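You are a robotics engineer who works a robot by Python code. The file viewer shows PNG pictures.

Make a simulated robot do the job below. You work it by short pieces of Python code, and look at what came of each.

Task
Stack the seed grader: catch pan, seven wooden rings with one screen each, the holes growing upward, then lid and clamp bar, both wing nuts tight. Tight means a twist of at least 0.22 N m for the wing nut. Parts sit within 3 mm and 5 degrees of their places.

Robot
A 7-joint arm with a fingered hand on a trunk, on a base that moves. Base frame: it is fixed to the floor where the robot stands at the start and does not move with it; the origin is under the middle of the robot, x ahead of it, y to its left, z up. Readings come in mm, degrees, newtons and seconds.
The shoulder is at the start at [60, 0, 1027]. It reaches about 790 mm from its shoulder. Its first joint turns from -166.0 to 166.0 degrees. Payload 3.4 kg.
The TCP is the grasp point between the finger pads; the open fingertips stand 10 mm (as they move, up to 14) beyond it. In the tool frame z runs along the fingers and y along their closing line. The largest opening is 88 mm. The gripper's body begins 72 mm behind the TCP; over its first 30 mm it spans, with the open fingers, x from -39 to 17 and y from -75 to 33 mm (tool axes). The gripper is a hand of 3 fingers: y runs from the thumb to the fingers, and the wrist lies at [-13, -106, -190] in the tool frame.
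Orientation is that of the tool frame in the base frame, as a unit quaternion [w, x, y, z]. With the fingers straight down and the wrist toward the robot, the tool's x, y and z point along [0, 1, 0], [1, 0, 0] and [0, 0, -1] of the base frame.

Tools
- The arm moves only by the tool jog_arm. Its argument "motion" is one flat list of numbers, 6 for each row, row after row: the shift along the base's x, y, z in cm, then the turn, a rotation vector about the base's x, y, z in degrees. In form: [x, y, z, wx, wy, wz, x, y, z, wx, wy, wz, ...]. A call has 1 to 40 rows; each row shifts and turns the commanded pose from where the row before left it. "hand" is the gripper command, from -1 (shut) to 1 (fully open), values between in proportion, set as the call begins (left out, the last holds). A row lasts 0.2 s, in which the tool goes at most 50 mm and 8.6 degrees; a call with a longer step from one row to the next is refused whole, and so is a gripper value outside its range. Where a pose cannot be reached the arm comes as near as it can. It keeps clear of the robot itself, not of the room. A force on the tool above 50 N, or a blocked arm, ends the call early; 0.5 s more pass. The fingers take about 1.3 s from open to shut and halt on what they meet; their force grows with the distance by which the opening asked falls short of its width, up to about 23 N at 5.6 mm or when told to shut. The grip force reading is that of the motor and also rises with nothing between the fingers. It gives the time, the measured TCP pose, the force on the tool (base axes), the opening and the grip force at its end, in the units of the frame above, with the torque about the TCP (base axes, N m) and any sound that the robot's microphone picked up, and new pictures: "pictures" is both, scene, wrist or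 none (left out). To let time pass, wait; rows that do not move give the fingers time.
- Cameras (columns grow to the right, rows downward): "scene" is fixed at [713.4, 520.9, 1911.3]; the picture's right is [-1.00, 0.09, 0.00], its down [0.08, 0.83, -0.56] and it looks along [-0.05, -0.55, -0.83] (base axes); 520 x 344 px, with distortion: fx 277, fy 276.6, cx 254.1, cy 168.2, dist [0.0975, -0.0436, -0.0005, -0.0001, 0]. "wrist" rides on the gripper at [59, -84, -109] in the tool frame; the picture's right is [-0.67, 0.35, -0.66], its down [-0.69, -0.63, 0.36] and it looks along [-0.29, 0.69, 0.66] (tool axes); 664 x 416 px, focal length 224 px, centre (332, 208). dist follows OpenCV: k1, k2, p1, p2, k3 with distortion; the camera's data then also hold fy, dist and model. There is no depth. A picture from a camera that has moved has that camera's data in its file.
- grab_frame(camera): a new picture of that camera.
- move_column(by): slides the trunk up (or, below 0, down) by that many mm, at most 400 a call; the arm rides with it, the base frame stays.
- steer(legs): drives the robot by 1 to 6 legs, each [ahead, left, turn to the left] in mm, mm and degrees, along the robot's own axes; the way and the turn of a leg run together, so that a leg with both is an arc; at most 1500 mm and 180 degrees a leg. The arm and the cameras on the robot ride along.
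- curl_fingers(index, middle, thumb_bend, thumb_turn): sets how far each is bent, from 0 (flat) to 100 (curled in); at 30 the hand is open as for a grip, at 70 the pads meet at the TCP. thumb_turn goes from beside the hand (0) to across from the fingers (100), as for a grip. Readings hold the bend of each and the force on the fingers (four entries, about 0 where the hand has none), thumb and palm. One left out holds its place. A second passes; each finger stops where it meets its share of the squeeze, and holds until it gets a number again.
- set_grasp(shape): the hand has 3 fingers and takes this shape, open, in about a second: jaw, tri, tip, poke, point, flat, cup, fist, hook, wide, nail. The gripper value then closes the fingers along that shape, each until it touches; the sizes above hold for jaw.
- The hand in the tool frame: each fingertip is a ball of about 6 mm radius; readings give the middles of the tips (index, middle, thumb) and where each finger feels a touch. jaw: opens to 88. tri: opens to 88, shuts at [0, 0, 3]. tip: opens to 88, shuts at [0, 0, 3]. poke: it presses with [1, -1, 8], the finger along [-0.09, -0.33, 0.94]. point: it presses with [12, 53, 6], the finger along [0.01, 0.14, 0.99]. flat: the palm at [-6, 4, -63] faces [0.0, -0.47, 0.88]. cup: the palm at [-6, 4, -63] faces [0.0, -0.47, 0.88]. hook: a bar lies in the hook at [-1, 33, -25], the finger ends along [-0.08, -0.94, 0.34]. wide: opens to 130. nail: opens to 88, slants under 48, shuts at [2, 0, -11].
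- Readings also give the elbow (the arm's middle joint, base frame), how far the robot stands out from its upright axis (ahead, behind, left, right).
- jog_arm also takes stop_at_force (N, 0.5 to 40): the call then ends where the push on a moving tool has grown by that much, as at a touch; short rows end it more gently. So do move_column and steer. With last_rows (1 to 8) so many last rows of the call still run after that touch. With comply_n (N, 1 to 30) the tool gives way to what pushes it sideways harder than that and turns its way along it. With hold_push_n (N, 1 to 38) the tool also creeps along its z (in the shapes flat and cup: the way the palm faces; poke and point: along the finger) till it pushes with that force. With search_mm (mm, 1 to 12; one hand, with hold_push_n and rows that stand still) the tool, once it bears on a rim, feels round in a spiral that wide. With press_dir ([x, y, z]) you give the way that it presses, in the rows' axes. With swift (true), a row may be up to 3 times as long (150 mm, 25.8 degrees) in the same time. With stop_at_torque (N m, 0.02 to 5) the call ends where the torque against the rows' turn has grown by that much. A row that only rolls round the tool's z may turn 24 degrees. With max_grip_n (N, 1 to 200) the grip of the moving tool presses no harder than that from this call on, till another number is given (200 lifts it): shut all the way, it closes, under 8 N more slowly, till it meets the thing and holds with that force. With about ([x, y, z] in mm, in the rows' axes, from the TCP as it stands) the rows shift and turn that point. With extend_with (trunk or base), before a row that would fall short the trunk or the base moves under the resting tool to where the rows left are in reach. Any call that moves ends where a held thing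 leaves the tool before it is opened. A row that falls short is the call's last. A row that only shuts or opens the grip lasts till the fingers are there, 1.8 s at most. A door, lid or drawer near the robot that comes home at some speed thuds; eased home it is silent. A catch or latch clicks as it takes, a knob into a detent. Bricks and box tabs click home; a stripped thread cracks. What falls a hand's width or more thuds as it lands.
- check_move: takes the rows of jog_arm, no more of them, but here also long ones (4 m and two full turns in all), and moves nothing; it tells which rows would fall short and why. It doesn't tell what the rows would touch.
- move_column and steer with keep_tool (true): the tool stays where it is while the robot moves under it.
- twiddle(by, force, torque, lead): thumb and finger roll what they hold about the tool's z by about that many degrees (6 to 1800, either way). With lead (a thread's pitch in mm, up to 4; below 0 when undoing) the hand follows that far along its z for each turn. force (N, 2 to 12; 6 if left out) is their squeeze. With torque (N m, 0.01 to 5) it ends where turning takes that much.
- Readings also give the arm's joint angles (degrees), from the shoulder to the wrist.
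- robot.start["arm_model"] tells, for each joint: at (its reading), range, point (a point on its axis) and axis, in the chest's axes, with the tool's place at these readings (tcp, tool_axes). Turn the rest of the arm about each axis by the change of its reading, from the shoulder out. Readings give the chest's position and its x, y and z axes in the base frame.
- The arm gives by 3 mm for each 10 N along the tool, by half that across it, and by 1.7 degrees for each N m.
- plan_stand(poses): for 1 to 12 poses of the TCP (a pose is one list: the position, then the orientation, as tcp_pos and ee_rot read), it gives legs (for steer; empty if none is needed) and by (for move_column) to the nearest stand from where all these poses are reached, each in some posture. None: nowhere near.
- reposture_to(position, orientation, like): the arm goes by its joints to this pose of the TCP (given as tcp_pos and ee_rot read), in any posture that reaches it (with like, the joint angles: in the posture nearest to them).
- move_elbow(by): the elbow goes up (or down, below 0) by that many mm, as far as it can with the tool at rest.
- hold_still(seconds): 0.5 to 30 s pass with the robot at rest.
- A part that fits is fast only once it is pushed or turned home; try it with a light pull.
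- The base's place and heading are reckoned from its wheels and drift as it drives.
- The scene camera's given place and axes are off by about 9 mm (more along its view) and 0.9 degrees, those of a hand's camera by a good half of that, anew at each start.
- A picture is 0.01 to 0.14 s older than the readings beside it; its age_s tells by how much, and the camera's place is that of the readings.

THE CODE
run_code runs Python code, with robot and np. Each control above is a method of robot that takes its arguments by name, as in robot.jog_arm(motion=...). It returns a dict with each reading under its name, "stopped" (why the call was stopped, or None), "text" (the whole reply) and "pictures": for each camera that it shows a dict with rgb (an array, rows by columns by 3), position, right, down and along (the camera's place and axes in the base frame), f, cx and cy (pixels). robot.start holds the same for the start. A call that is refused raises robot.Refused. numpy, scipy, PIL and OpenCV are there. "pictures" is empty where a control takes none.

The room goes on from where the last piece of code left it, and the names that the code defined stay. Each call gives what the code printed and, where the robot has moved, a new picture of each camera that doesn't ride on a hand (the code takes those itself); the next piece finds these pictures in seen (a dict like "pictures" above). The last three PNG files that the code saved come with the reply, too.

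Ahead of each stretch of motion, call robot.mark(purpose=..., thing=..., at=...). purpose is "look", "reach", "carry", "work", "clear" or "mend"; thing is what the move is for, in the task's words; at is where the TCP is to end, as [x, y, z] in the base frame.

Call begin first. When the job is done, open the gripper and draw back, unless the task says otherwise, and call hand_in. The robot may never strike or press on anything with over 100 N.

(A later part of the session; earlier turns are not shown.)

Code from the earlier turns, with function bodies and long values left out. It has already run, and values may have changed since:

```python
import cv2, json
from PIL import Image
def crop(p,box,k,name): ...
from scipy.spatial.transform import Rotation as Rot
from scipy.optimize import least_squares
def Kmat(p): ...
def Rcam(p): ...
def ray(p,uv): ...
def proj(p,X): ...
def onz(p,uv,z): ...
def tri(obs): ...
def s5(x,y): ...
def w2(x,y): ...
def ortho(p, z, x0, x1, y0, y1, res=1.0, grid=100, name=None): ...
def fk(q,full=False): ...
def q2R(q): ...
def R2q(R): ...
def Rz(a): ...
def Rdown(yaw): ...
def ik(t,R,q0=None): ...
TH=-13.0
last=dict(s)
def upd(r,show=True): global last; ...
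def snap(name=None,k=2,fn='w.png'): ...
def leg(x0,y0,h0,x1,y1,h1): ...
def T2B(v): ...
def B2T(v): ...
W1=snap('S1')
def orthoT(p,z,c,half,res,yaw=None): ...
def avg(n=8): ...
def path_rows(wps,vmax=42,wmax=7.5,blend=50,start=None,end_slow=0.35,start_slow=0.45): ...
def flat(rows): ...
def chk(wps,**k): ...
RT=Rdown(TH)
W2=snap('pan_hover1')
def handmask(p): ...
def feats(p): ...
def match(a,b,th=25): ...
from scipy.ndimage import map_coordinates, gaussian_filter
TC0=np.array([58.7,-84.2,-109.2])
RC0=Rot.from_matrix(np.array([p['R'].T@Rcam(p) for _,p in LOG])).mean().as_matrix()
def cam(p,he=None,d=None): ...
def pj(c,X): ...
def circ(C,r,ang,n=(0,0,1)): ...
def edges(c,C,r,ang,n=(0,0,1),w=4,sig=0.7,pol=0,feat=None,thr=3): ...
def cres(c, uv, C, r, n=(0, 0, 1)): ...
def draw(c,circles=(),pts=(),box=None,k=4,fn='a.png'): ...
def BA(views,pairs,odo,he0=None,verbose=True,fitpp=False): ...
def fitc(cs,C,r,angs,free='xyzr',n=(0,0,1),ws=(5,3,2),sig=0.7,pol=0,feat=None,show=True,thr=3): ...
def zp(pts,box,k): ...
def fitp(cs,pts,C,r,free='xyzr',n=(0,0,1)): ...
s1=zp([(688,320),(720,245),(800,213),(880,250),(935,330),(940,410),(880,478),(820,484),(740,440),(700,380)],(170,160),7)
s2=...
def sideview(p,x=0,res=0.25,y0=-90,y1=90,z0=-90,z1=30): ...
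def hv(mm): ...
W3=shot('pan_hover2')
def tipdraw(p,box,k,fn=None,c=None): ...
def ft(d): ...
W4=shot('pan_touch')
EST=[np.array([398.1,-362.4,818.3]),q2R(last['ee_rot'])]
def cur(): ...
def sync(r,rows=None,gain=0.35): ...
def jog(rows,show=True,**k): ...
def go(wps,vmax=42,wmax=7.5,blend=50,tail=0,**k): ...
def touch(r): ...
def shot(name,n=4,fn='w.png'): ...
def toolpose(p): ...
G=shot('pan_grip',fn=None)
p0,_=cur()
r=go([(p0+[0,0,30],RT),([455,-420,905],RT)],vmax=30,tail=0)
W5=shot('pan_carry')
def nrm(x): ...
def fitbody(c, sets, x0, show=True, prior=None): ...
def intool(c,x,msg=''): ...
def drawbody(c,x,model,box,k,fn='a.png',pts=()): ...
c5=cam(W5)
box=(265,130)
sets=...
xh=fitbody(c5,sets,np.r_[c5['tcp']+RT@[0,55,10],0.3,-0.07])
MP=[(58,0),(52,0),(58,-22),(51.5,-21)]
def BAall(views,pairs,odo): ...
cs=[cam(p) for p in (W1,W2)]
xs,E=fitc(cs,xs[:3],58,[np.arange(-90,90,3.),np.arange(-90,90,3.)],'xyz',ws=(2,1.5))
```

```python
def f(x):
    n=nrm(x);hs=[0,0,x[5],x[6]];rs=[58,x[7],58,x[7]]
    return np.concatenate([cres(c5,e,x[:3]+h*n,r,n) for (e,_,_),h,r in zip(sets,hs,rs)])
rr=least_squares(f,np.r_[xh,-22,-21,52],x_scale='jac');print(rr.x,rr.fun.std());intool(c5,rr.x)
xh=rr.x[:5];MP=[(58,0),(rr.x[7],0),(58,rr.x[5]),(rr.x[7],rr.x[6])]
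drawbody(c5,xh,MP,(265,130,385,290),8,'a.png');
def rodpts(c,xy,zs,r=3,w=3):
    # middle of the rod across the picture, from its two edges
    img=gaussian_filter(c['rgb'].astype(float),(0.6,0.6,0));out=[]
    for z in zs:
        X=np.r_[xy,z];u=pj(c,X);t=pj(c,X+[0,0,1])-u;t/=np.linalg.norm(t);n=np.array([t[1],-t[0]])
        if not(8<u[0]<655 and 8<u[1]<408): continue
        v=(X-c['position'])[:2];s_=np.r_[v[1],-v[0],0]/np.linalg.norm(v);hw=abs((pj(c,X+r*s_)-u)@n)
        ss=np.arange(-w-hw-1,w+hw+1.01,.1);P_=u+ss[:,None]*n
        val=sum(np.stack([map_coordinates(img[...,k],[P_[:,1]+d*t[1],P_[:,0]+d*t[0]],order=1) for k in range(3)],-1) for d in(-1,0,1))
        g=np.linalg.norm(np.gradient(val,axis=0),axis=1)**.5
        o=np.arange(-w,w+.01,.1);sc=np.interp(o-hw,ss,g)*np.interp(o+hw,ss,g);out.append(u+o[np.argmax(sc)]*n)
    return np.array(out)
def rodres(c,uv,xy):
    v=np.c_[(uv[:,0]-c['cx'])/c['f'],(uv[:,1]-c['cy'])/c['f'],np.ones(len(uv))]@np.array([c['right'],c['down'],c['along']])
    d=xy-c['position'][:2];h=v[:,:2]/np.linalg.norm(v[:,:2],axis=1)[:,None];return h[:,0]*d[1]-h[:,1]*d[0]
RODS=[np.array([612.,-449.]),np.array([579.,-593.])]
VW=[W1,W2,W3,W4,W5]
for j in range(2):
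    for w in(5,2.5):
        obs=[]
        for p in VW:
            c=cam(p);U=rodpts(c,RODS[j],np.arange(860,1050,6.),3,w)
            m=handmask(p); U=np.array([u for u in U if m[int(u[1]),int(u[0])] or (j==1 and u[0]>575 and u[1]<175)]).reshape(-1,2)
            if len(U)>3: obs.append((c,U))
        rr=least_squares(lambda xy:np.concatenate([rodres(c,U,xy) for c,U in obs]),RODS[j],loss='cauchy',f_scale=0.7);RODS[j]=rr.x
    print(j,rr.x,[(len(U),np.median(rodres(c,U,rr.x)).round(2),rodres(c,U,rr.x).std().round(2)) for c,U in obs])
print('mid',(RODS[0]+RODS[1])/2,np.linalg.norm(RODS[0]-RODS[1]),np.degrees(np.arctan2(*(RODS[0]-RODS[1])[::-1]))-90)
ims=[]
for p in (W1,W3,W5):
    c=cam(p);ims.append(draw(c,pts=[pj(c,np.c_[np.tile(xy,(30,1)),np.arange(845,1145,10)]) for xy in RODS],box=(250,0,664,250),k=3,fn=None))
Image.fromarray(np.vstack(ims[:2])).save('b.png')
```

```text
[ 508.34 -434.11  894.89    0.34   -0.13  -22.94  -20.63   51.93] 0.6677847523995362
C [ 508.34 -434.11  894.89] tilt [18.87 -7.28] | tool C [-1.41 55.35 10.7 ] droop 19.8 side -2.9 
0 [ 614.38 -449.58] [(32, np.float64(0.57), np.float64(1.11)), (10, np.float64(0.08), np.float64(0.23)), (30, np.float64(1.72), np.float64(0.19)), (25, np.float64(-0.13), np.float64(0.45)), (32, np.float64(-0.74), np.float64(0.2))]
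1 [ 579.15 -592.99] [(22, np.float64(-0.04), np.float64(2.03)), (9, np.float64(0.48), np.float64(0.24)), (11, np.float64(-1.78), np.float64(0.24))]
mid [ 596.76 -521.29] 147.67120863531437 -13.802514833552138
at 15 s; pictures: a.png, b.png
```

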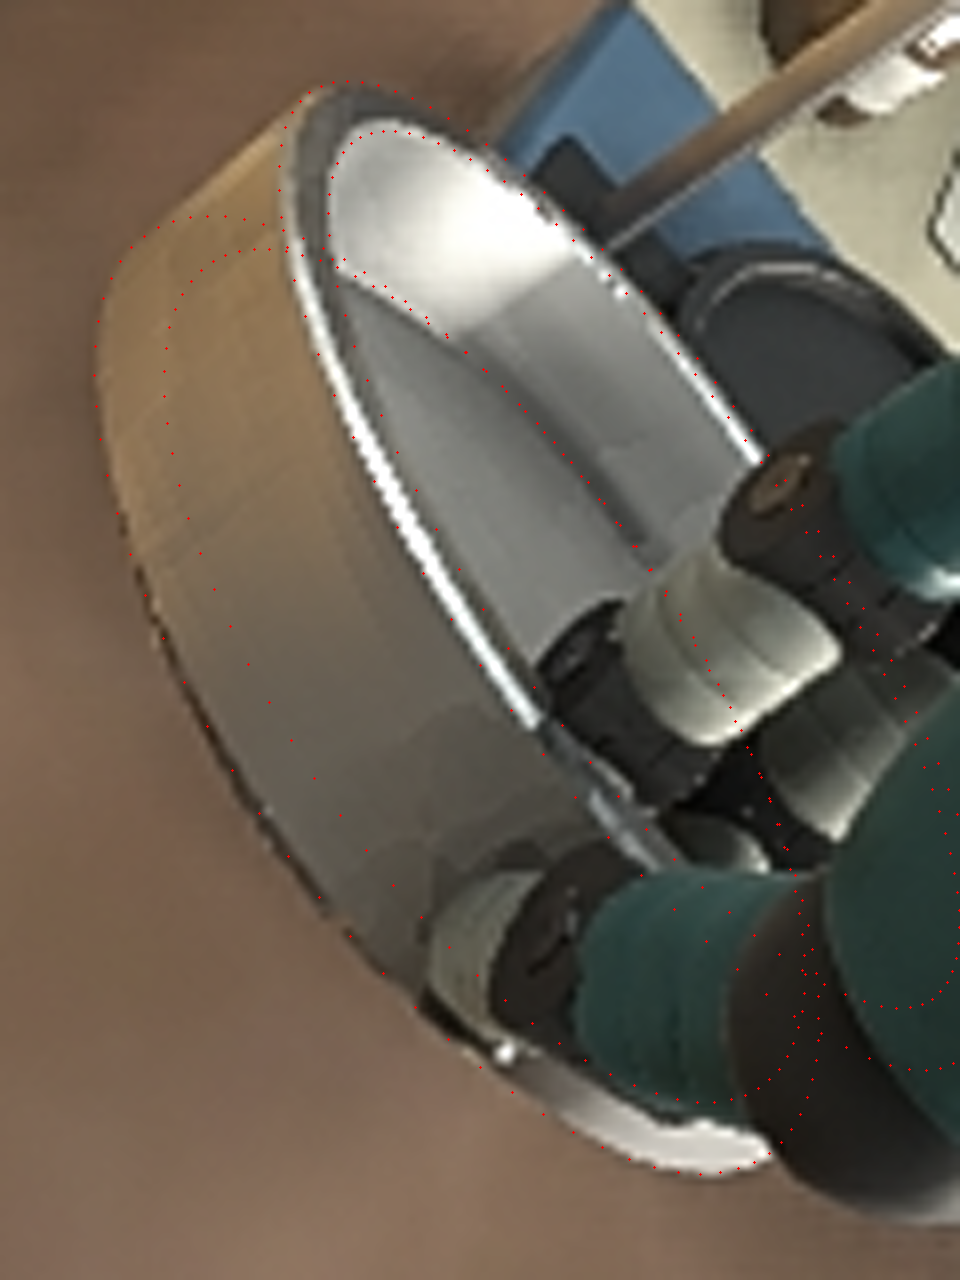

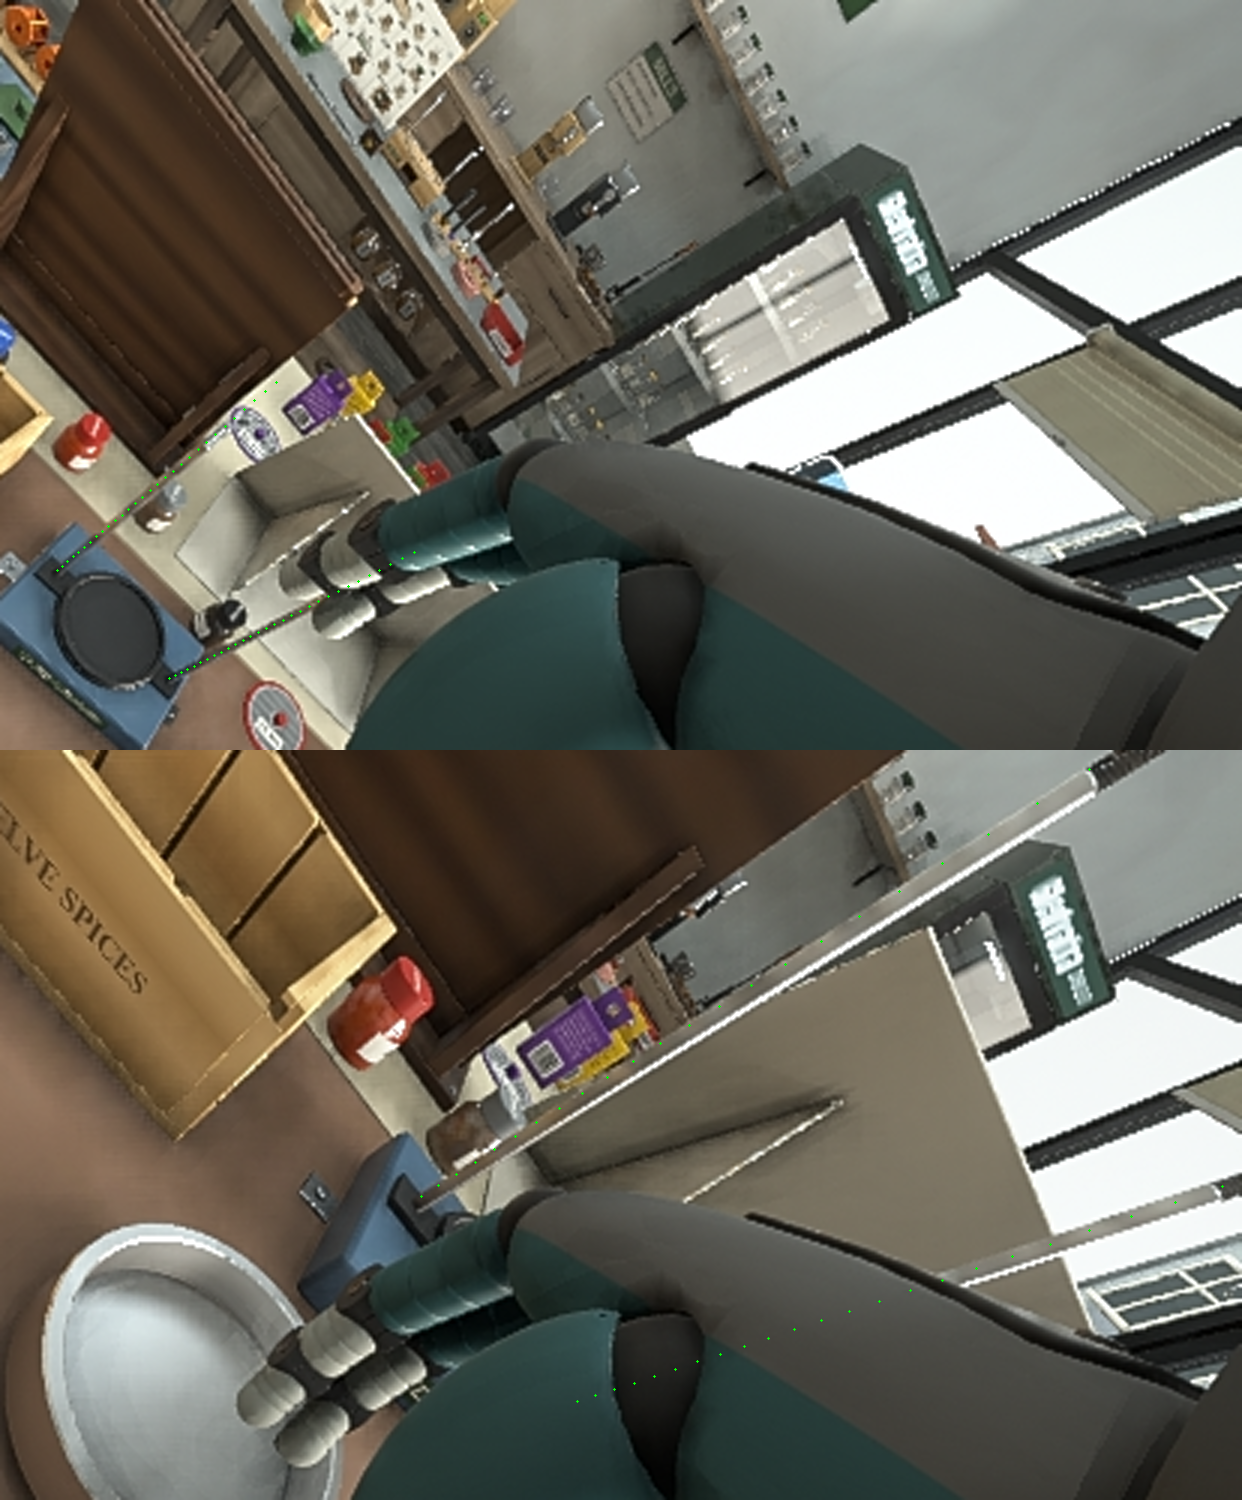

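```python
def level(nt,R0):
    n=R0@nt;ax=np.cross(n,[0,0,1.]);a=np.arcsin(np.linalg.norm(ax))
    return Rot.from_rotvec(ax/max(np.linalg.norm(ax),1e-9)*a).as_matrix()@R0
Ct,nt=intool(c5,xh)
SEAT=np.array([595.5,-521.3,846.])
Rh=level(nt,RT)
EX=Rz(TH)@[1,0,0.];EY=Rz(TH)@[0,1,0.];EZ=np.array([0,0,1.])
def tcp_for(C,R,Ct): return np.array(C)-R@Ct
via=tcp_for(SEAT-75*EX+[0,0,62],Rh,Ct);hov=tcp_for(SEAT+[0,0,48],Rh,Ct)
print(via,hov);chk([(via,Rh),(hov,Rh),(hov-[0,0,25],Rh)])
robot.mark(purpose='carry',thing='catch pan',at=[float(v) for v in hov-[0,0,25]])
r=go([(via,Rh),(hov,Rh)],vmax=25,wmax=6,blend=25);touch(r)
W6=shot('pan_hover_seat')
c6=cam(W6)
xh6=np.r_[c6['tcp']+c6['R']@Ct,(c6['R']@nt)[:2]/(c6['R']@nt)[2]]
n=nrm(xh6);draw(c6,[(xh6[:3]+h*n,r_,n) for r_,h in MP[:3]]+[(SEAT,58)],(),(230,110,400,320),6,'a.png');
```

```text
C [ 508.34 -434.11  894.89] tilt [18.87 -7.28] | tool C [-1.41 55.35 10.7 ] droop 19.8 side -2.9 
[ 468.48 -490.47  899.3 ] [ 541.56 -507.35  885.3 ]
7 rows: every row is in reach
fingertips at the last pose, as now bent (base frame): [[550.0, -504.0, 858.0], [547.0, -519.0, 859.0], [537.0, -506.0, 856.0]]
t 17.5 tcp [541.6, -506.8, 884.7] q [0.146, 0.773, 0.611, 0.086] F [-1.2, 1.6, -0.7] T [0.03, 0.08, 0.04] w 0.0 gf 22.9 stop None
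  err [ 0.04  0.55 -0.6 ] [ 0.19  0.38 -0.35] joints [-90.2, -52.8, -119.1, 103.1, -0.9, 4.5, -58.7] chest z 1026.9
{'bend': [70.0, 71.0, 69.0, 100.0], 'finger forces': [14.3, 8.6, 0.1, 0.0, 23.0, 0.0], 'fingertips': [[4.7, 4.3, 3.2], [-12.4, 4.0, 2.0], [4.2, -7.3, 2.1]], 'touch': [[5.0, 3.0, 3.5], [-11.5, -0.6, 1.2], [3.2, -4.4, 2.6]]}
at 17 s; pictures: scene, w.png, a.png
```

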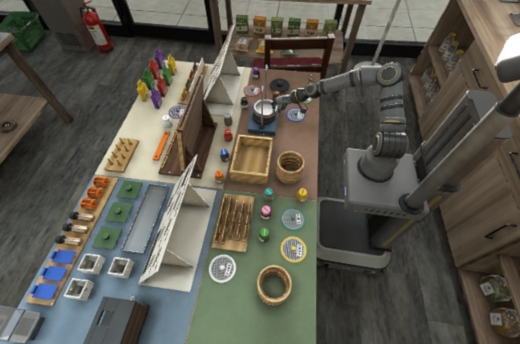

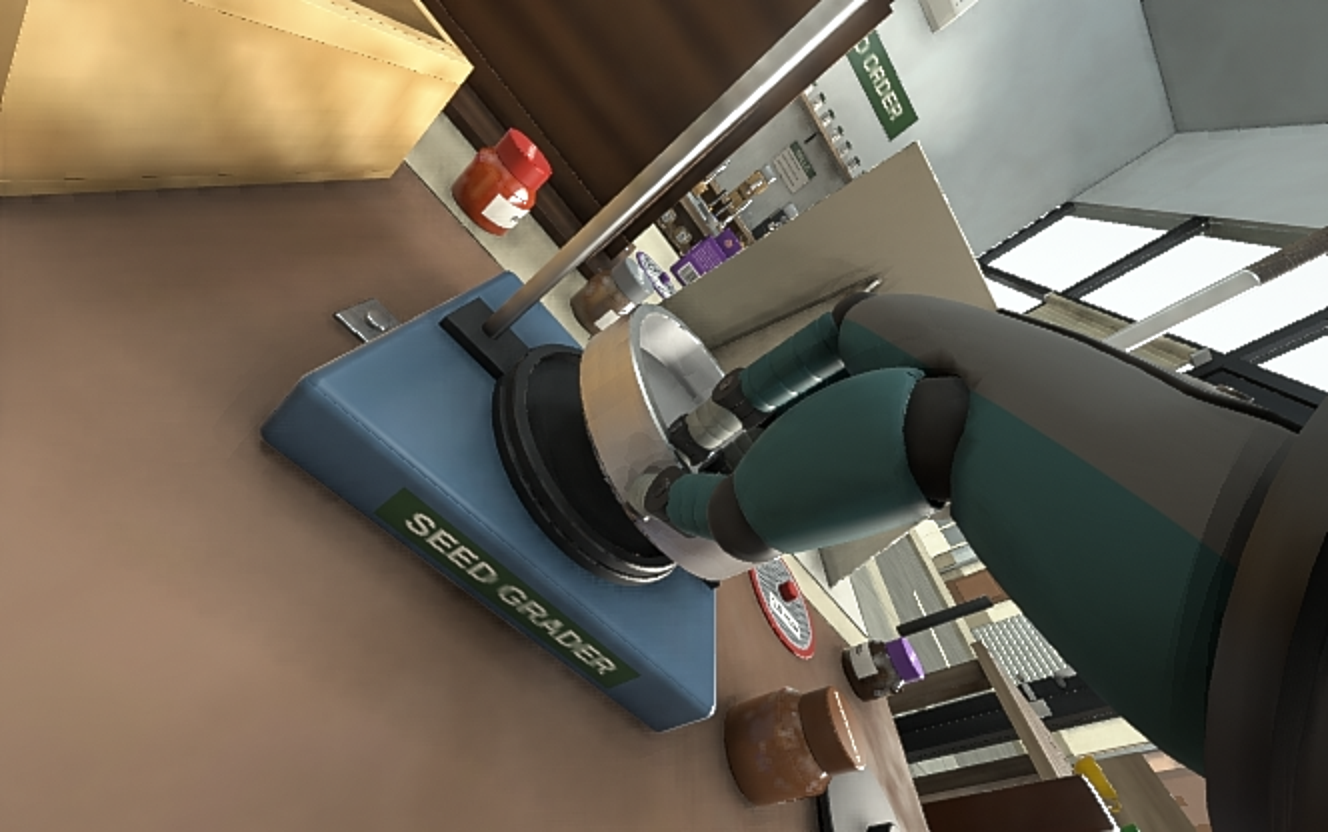

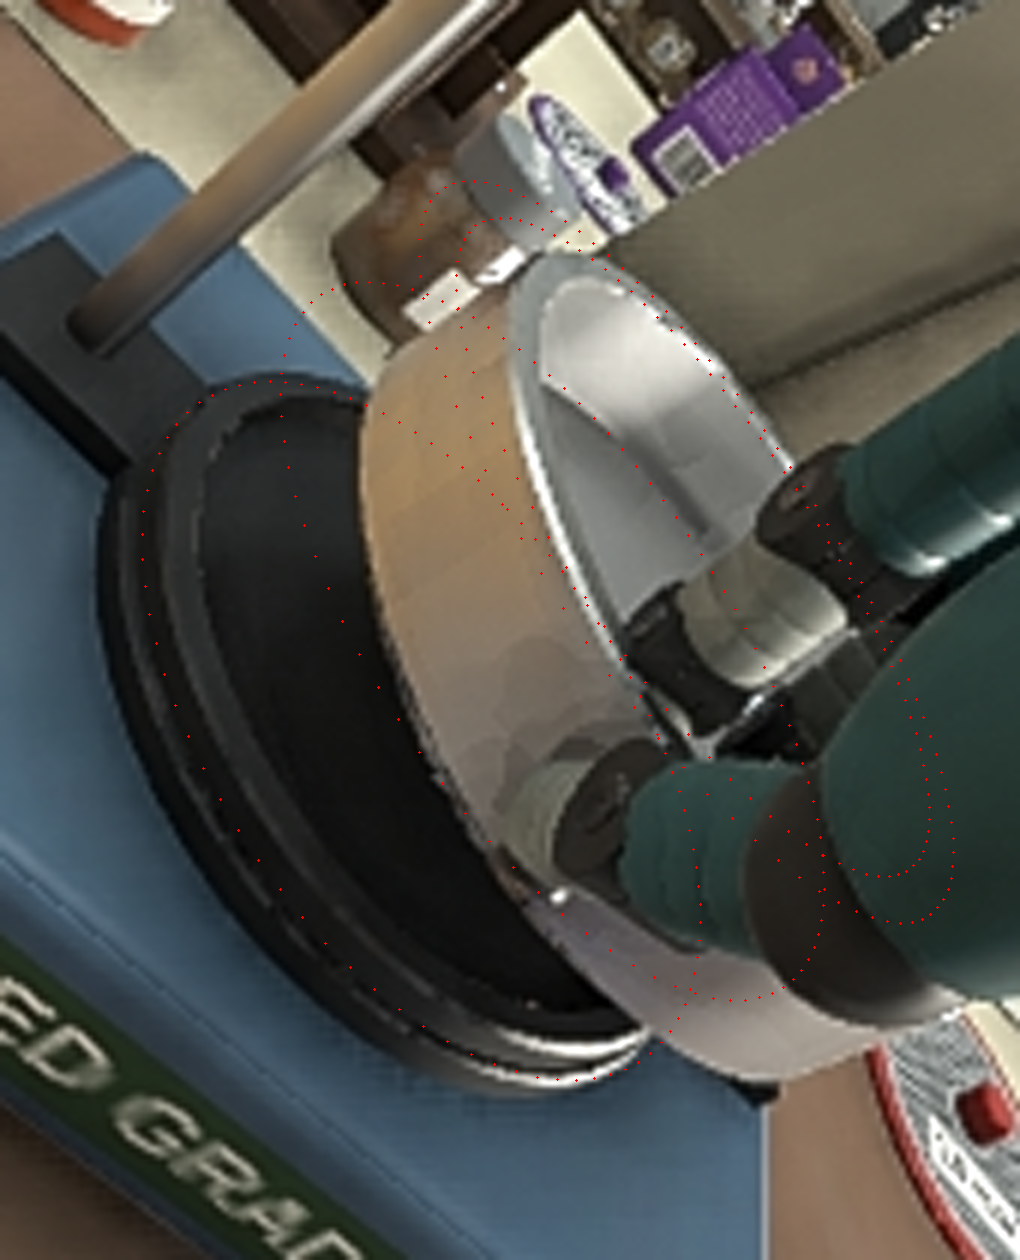

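```python
im=W6['rgb'].astype(float)/255;im=(im**0.55*255).astype('u1')
crop(im,(235,155,365,305),8,'a.png');crop(W6,(280,140,400,300),8,'b.png')
Image.fromarray(orthoT(c6,805,(633,-752),70,0.2)).save('c.png')
```

```text
at 17 s; pictures: a.png, b.png, c.png
```

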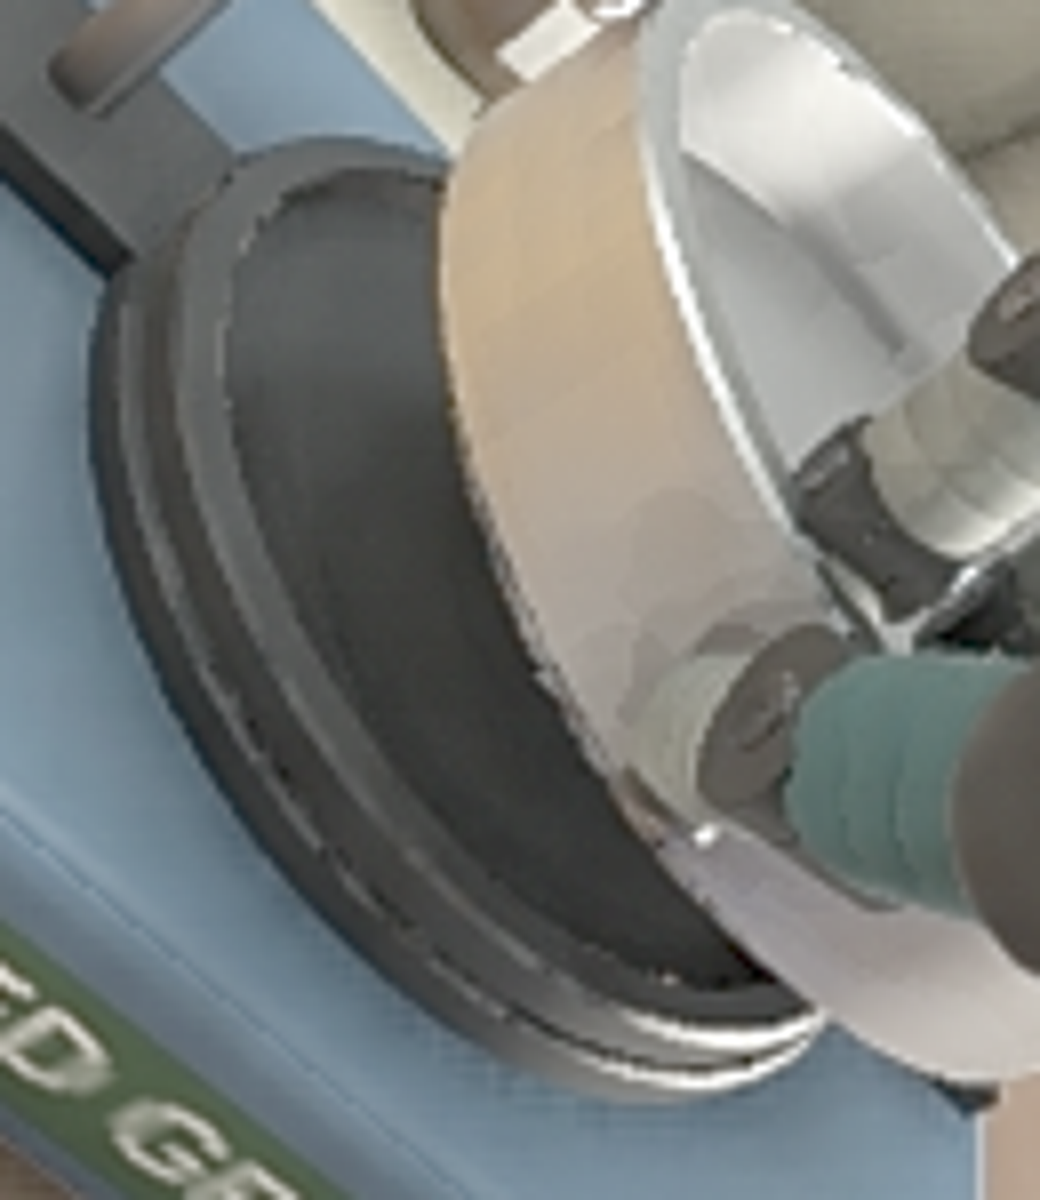

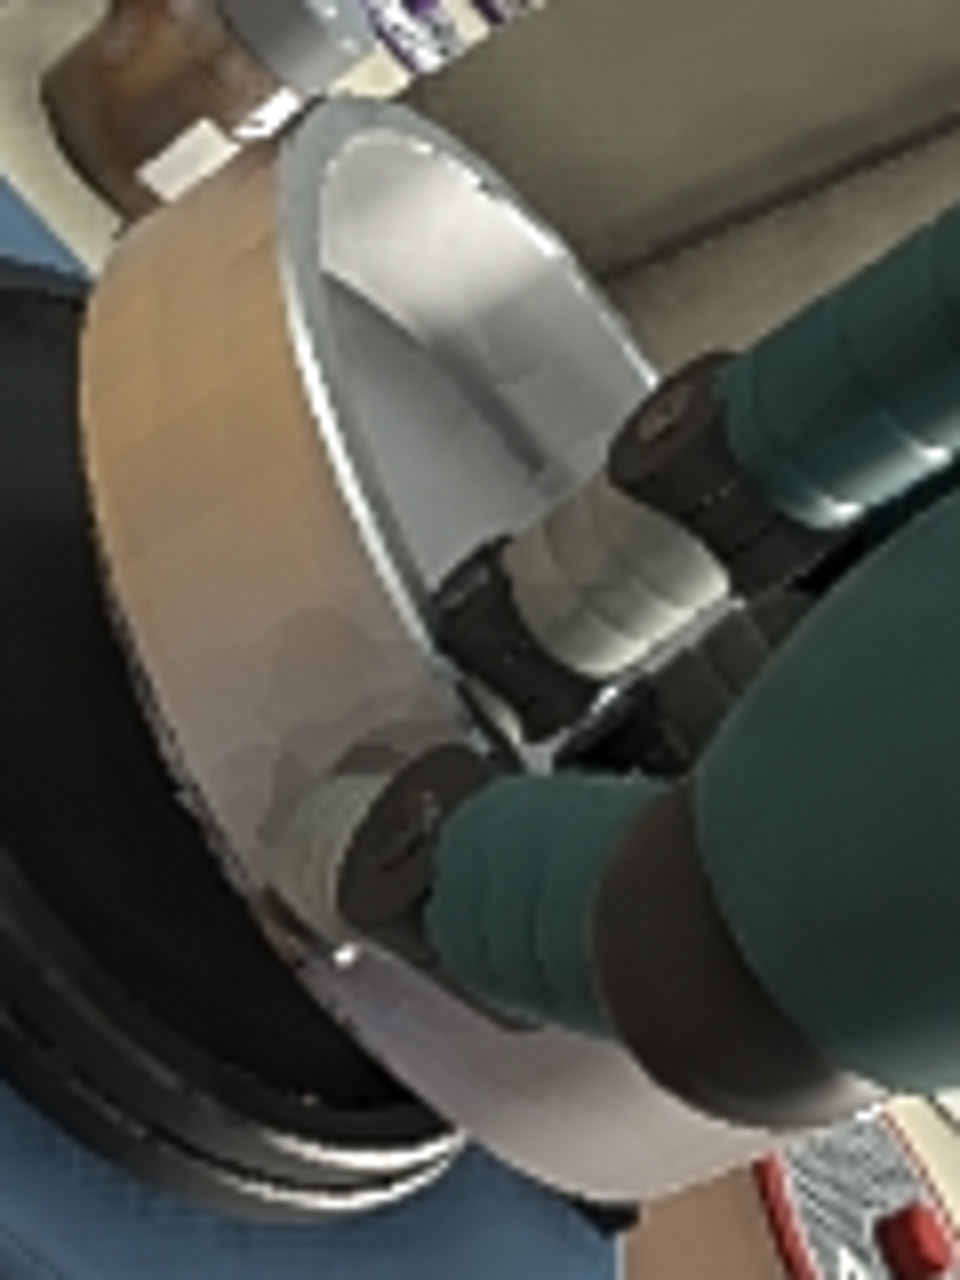

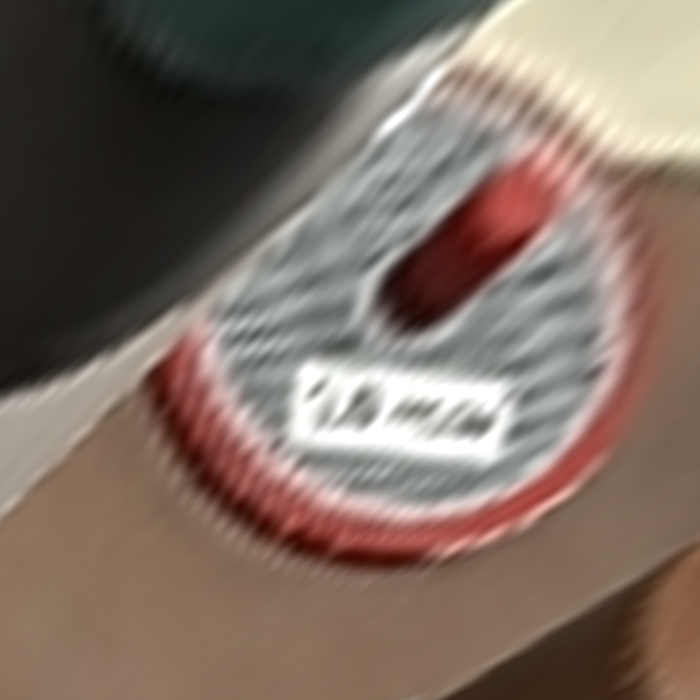

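```python
box=(280,140)
sets=[(zp([(277,160),(276,250),(295,360),(340,490),(400,610),(440,680),(310,108),(360,96),(420,118),(500,180),(590,280),(658,380)],box,8),58,0),
(zp([(322,190),(324,280),(360,420),(420,570),(370,130),(430,148)],box,8),52,0),
(zp([(85,310),(82,400),(100,550),(140,690),(200,820),(280,940),(380,1060),(470,1140),(560,1192),(630,1200),(700,1183)],box,8),58,-23),
(zp([(325,270),(380,305),(440,355),(500,420),(545,475)],box,8),52,-20.7)]
def fitb(c,sets,x0):
    def f(x):
        n=nrm(x);return np.concatenate([cres(c,np.array(e),x[:3]+h*n,r,n) for e,r,h in sets if len(e)])
    rr=least_squares(f,np.array(x0,float),x_scale='jac');intool(c,rr.x,'res %.2f'%rr.fun.std());return rr.x
xh6=fitb(c6,sets,xh6)
box=(235,155)
so=zp([(240,168),(330,136),(420,148),(180,260),(178,380),(205,530),(270,680),(360,820),(470,940),(600,1025),(720,1058),(810,1035)],box,8)
si=zp([(235,300),(230,420),(265,560),(330,690),(420,820),(530,925),(650,982),(740,988),(270,205),(350,168),(430,175)],box,8)
sb=zp([(90,400),(110,540),(170,710),(260,860),(380,980),(520,1080),(650,1110)],box,8)
def f(x): return np.r_[cres(c6,so,x[:3],58),cres(c6,si,x[:3],x[3]),cres(c6,sb,x[:3]-[0,0,x[4]],x[5])]
rr=least_squares(f,np.r_[SEAT,52,12,60]);print(rr.x,rr.fun.std());xs6=rr.x
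n=nrm(xh6);draw(c6,[(xh6[:3]+h*n,r_,n) for r_,h in MP[:3]]+[(xs6[:3],58),(xs6[:3],xs6[3]),(xs6[:3]-[0,0,xs6[4]],xs6[5])],(),(230,130,400,310),7,'a.png');
print('pan to right rod',np.linalg.norm(xh6[:2]-RODS[1])-61, 'rodL foot',onz(c6,zp([(85,85)],box,8)[0],843))
```

```text
C [ 589.04 -533.03  894.65] tilt [-2.11 -2.21] | tool C [-14.44  51.63   9.23] droop 18.1 side -5.5 res 0.58
[ 597.37 -521.72  847.65   52.18   10.14   59.32] 0.6703055981556014
pan to right rod -0.23312324466832735 rodL foot [ 614.9  -450.14  843.  ]
at 17 s; pictures: a.png
```

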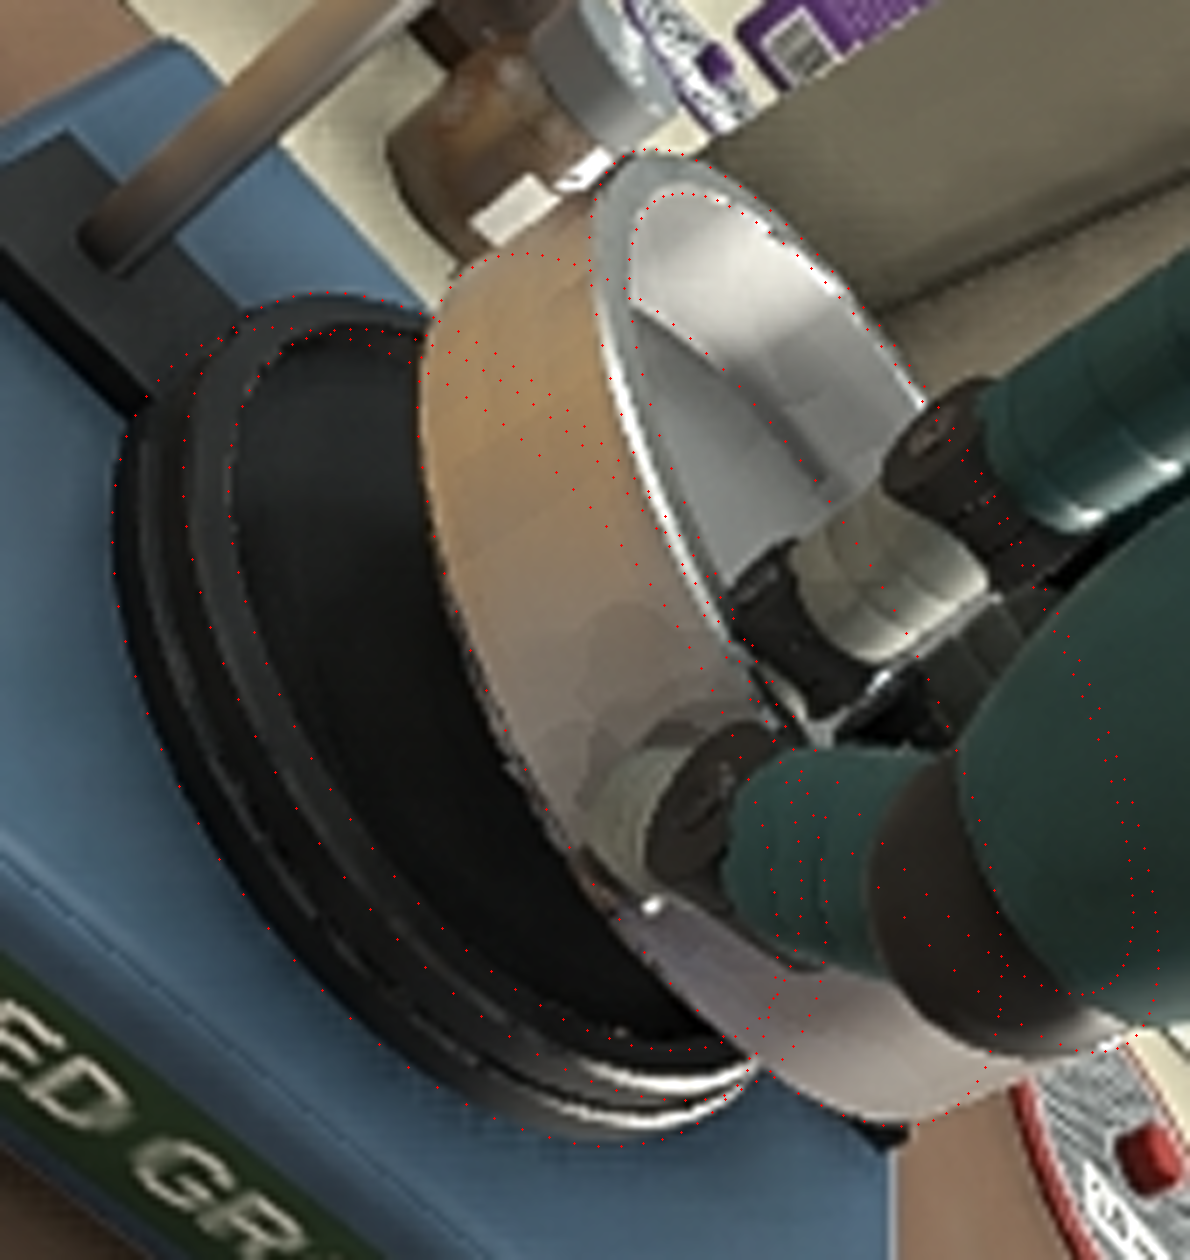

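```python
SEAT=np.array([597.2,-521.6,847.4])
Ct,nt=intool(c6,xh6)
Rh=level(nt,c6['R'])
hov=tcp_for(SEAT+[0,0,34],Rh,Ct)
r=go([(hov,Rh)],vmax=7,wmax=2,tail=1);touch(r)
W7=shot('pan_hover_seat2',fn=None);c7=cam(W7)
xh7=np.r_[c7['tcp']+c7['R']@Ct,(c7['R']@nt)[:2]/(c7['R']@nt)[2]]
n=nrm(xh7);draw(c7,[(xh7[:3]+h*n,r_,n) for r_,h in MP[:3]]+[(SEAT,58)],(),(240,130,410,320),7,'a.png');
```

```text
C [ 589.04 -533.03  894.65] tilt [-2.11 -2.21] | tool C [-14.44  51.63   9.23] droop 18.1 side -5.5 
t 19.7 tcp [549.9, -496.8, 874.2] q [0.152, 0.772, 0.614, 0.06] F [0.2, 0.1, -1.8] T [0.03, 0.06, -0.01] w 0.8 gf 22.8 stop None
  err [-0.05 -0.78  1.31] [-0.13  0.04 -0.22] joints [-94.8, -50.0, -122.9, 104.9, -0.6, 0.4, -57.7] chest z 1026.9
{'bend': [70.0, 71.0, 69.0, 99.0], 'finger forces': [17.2, 8.0, 0.1, 0.1, 25.9, 0.0], 'fingertips': [[4.7, 4.3, 3.2], [-6.4, 4.0, 2.0], [4.5, -6.5, 1.7]], 'touch': [[5.1, 4.7, 1.2], [-5.9, 1.7, 0.8], [3.4, -3.2, 3.5]]}
at 20 s; pictures: scene, a.png
```

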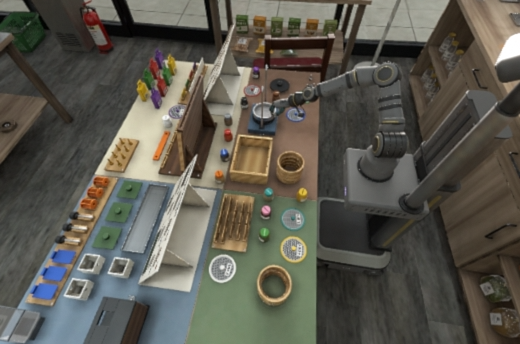

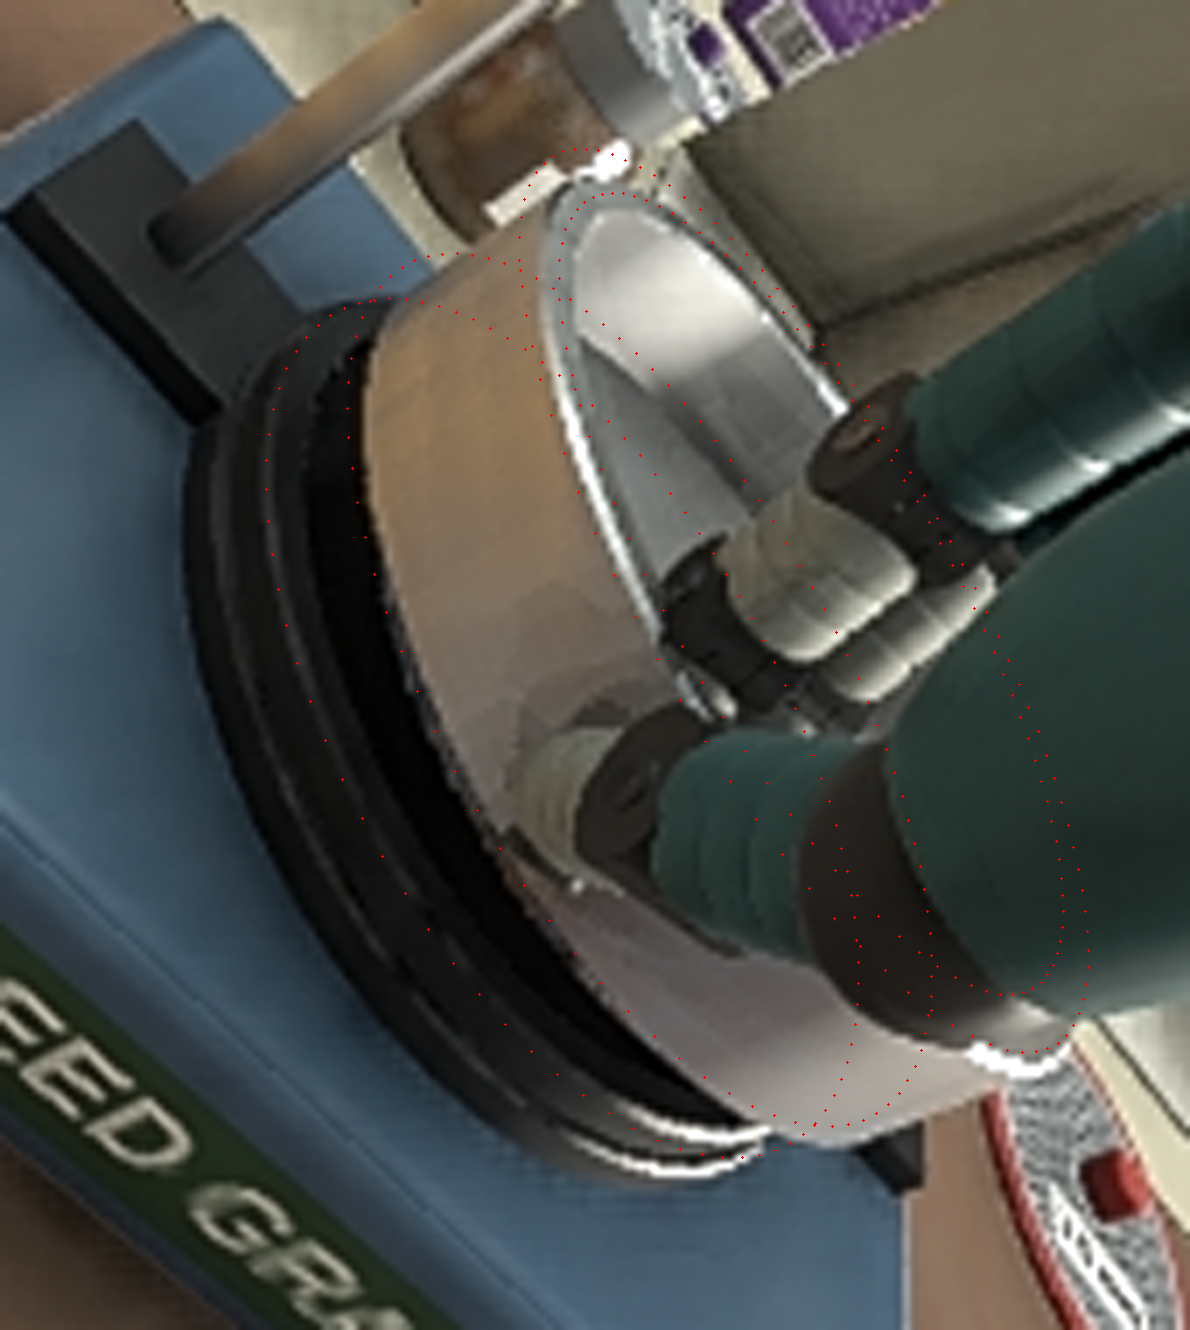

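```python
def mask_closed():
    m=np.full((416,664),255,'u1')
    poly=np.array([[664,205],[560,172],[500,150],[430,142],[412,150],[365,178],[352,192],[348,200],[331,210],[330,224],[322,230],[311,238],[308,252],[322,260],[352,272],[368,284],[392,280],[470,262],[500,290],[600,390],[600,416],[664,416]])
    cv2.fillPoly(m,[poly],0);return m
MC=mask_closed()
def vis_angles(c,C,n,r,h,kind,mask,others=()):
    ang=np.arange(0,360,2.);X=circ(C+h*n,r,ang,n);u=pj(c,X);v=c['position']-X
    ok=(u[:,0]>4)&(u[:,0]<659)&(u[:,1]>4)&(u[:,1]<411)&((X-c['position'])@c['along']>5)
    ui=np.clip(np.round(np.nan_to_num(u)).astype(int),0,[663,415]);ok&=mask[ui[:,1],ui[:,0]]>0
    out=(X-C-h*n)/r;fac=(out*v).sum(1)/np.linalg.norm(v-np.outer(v@n,n),axis=1)
    if kind=='out': ok&=fac>0.15
    if kind=='far': ok&=fac<-0.05
    if kind=='near': ok&=fac>0.05
    if kind=='in':
        Y=X+v*(-h/(v@n))[:,None];ok&=np.linalg.norm(Y-C,axis=1)<50.5
    for (Co,no,ro,h0,h1) in others:
        for hh in np.linspace(h0,h1,8):
            tt=((Co+hh*no-X)@no)/(v@no);Y=X+v*tt[:,None];ok&=~((tt>0)&(tt<1)&(np.linalg.norm(Y-Co-hh*no,axis=1)<ro))
    return ang[ok]
def autofit(c,x0,model,mask,ws=(5,3,2,1.5),free=(0,1,2,3,4),others=(),show=True,gam=1.0,prior=None):
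    x=np.array(x0,float);free=list(free);cc=dict(c)
    if gam!=1: cc['rgb']=(c['rgb']/255.)**gam*255
    for w in ws:
        n=nrm(x);E=[]
        for r,h,kind in model:
            a=vis_angles(c,x[:3],n,r,h,kind,mask,others)
            E.append(edges(cc,x[:3]+h*n,r,a,n,w,0.6,thr=2) if len(a) else np.zeros((0,2)))
        def f(y):
            z=x.copy();z[free]=y;n=nrm(z);R=[cres(c,e,z[:3]+h*n,r,n) for e,(r,h,_) in zip(E,model) if len(e)]
            if prior is not None: R.append(prior(z))
            return np.concatenate(R)
        rr=least_squares(f,x[free],x_scale='jac',loss='cauchy',f_scale=max(0.4,w/3));x[free]=rr.x
    if show: intool(c,x,'med %.2f n %d inl %.2f'%(np.median(abs(rr.fun)),len(rr.fun),np.mean(abs(rr.fun)<.8)))
    return x,E
MPAN=[(58,0,'all'),(52,0,'all'),(58,-23,'out'),(52,-20.7,'in')]
box=(240,130)
sets=[(zp([(545,230),(542,320),(565,420),(610,540),(655,630),(575,182),(620,183),(690,220),(770,305),(845,410),(1040,1075),(1078,1020)],box,7),58,0),
(zp([(573,270),(582,370),(625,500),(660,575),(612,205)],box,7),52,0),
(zp([(366,380),(368,490),(395,620),(440,750),(510,880),(600,1000),(700,1090),(800,1142),(870,1142)],box,7),58,-23),
(zp([(585,338),(640,375),(700,435),(755,505)],box,7),52,-20.7)]
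xh7=fitb(c7,sets,xh7)
xh7,E=autofit(c7,xh7,MPAN,MC,ws=(2,1.5))
MSEAT=[(58,0,'all'),(52.2,0,'all'),(59.5,-10.2,'out')]
xs6b,_=autofit(c6,np.r_[SEAT,0,0],MSEAT,MC,ws=(2,1.5),free=(0,1,2),others=[(xh6[:3],nrm(xh6),60,-24,0)],gam=.5)
xs7,E2=autofit(c7,np.r_[SEAT,0,0],MSEAT,MC,ws=(4,2,1.5),free=(0,1,2),others=[(xh7[:3],nrm(xh7),60,-24,0)],gam=.5)
n=nrm(xh7);cc=dict(c7);cc['rgb']=((c7['rgb']/255.)**.6*255).astype('u1')
draw(cc,[(xh7[:3]+h*n,r_,n) for r_,h in MP[:3]]+[(xs7[:3]+[0,0,h],r_) for r_,h,_ in MSEAT],E+E2,(240,130,410,320),7,'a.png');
print('spigot centre',xh7[:3]-26*n,'seat',xs7[:3])
```

```text
C [ 595.93 -524.56  880.49] tilt [ 0.58 -1.36] | tool C [-17.19  50.73  10.62] droop 18.9 side -6.9 res 0.67
C [ 596.61 -524.14  880.13] tilt [ 1.08 -2.12] | tool C [-16.58  51.17  11.09] droop 19.6 side -7.6 med 0.47 n 206 inl 0.75
C [ 598.68 -522.01  847.13] tilt [0. 0.] | tool C [ 0.71 42.27 55.66] droop 19.6 side -2.8 med 0.25 n 217 inl 0.89
C [ 597.55 -520.37  848.01] tilt [0. 0.] | tool C [-9.7  41.4  41.16] droop 18.0 side -5.7 med 0.27 n 171 inl 0.74
spigot centre [ 596.12 -523.18  854.15] seat [ 597.55 -520.37  848.01]
at 20 s; pictures: a.png
```

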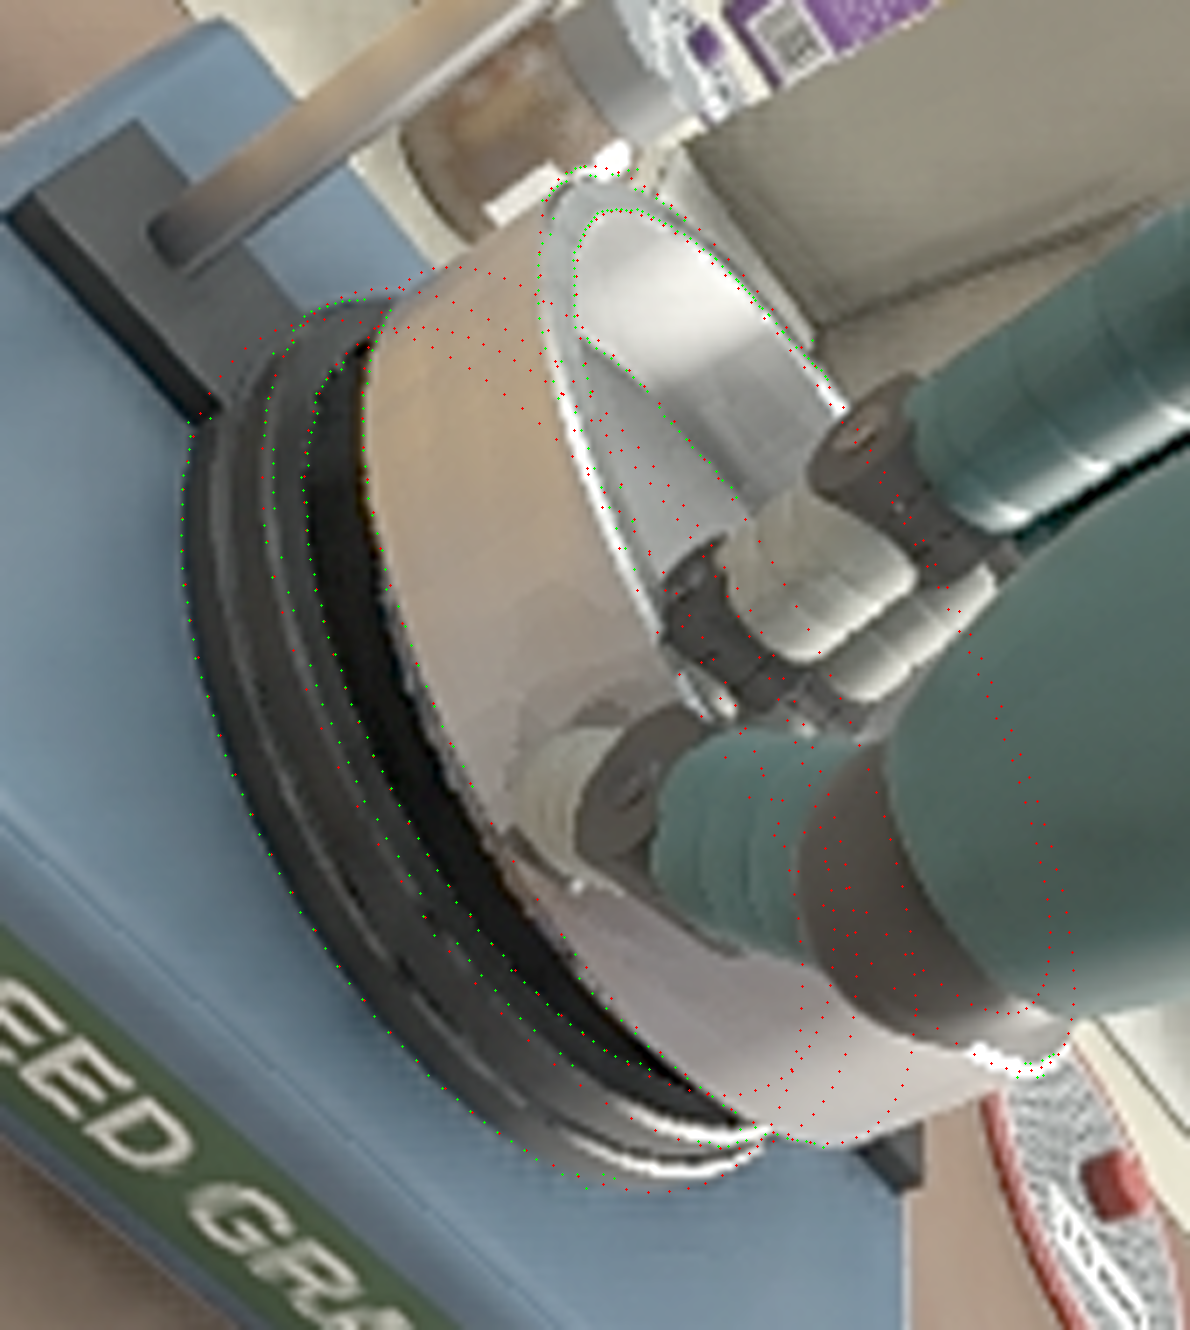

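```python
rows=[[0.12,0.25,-0.2,0,0,0],[0.04,0.09,-0.2,0,0,0]]+[[0,0,-0.2,0,0,0]]*5
r=jog(rows,stop_at_force=4);touch(r)
W8=shot('pan_set',fn=None);c8=cam(W8)
Ct,nt=intool(c7,xh7)
def pred(c,Ct,nt): n=c['R']@nt;return np.r_[c['tcp']+c['R']@Ct,n[:2]/n[2]]
xh8,E=autofit(c8,pred(c8,Ct,nt),MPAN,MC,ws=(4,2,1.5))
xs8,E2=autofit(c8,np.r_[SEAT,0,0],MSEAT,MC,ws=(4,2,1.5),free=(0,1,2),others=[(xh8[:3],nrm(xh8),60,-24,0)],gam=.5)
n=nrm(xh8);cc=dict(c8);cc['rgb']=((c8['rgb']/255.)**.6*255).astype('u1')
draw(cc,[(xh8[:3]+h*n,r_,n) for r_,h in MP[:3]],E+E2,(250,130,420,320),7,'a.png');
```

```text
t 21.8 tcp [550.2, -494.5, 861.9] q [0.152, 0.772, 0.615, 0.06] F [0.7, -0.4, -0.8] T [0.06, 0.04, -0.02] w 0.7 gf 22.9 stop stopped in row 7: the force on the tool changed by as much as was asked; the commanded pose now lies on the row's line, as far along as the tool got
{'bend': [70.0, 71.0, 70.0, 100.0], 'finger forces': [18.2, 9.1, 0.0, 0.0, 26.4, 0.0], 'fingertips': [[4.7, 4.3, 3.2], [-6.4, 4.0, 2.0], [3.9, -5.8, 2.1]], 'touch': [[5.4, 3.3, 3.0], [-6.7, 1.0, 1.0], [1.7, -3.4, 3.0]]}
C [ 596.61 -524.14  880.13] tilt [ 1.08 -2.12] | tool C [-16.58  51.17  11.09] droop 19.6 side -7.6 
C [ 596.92 -521.44  871.1 ] tilt [ 0.12 -0.44] | tool C [-16.12  51.31   9.  ] droop 18.3 side -6.1 med 0.37 n 220 inl 0.80
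C [ 596.92 -521.85  846.88] tilt [0. 0.] | tool C [-14.24  43.92  32.  ] droop 18.0 side -5.7 med 0.08 n 53 inl 0.98
at 22 s; pictures: scene, a.png
```

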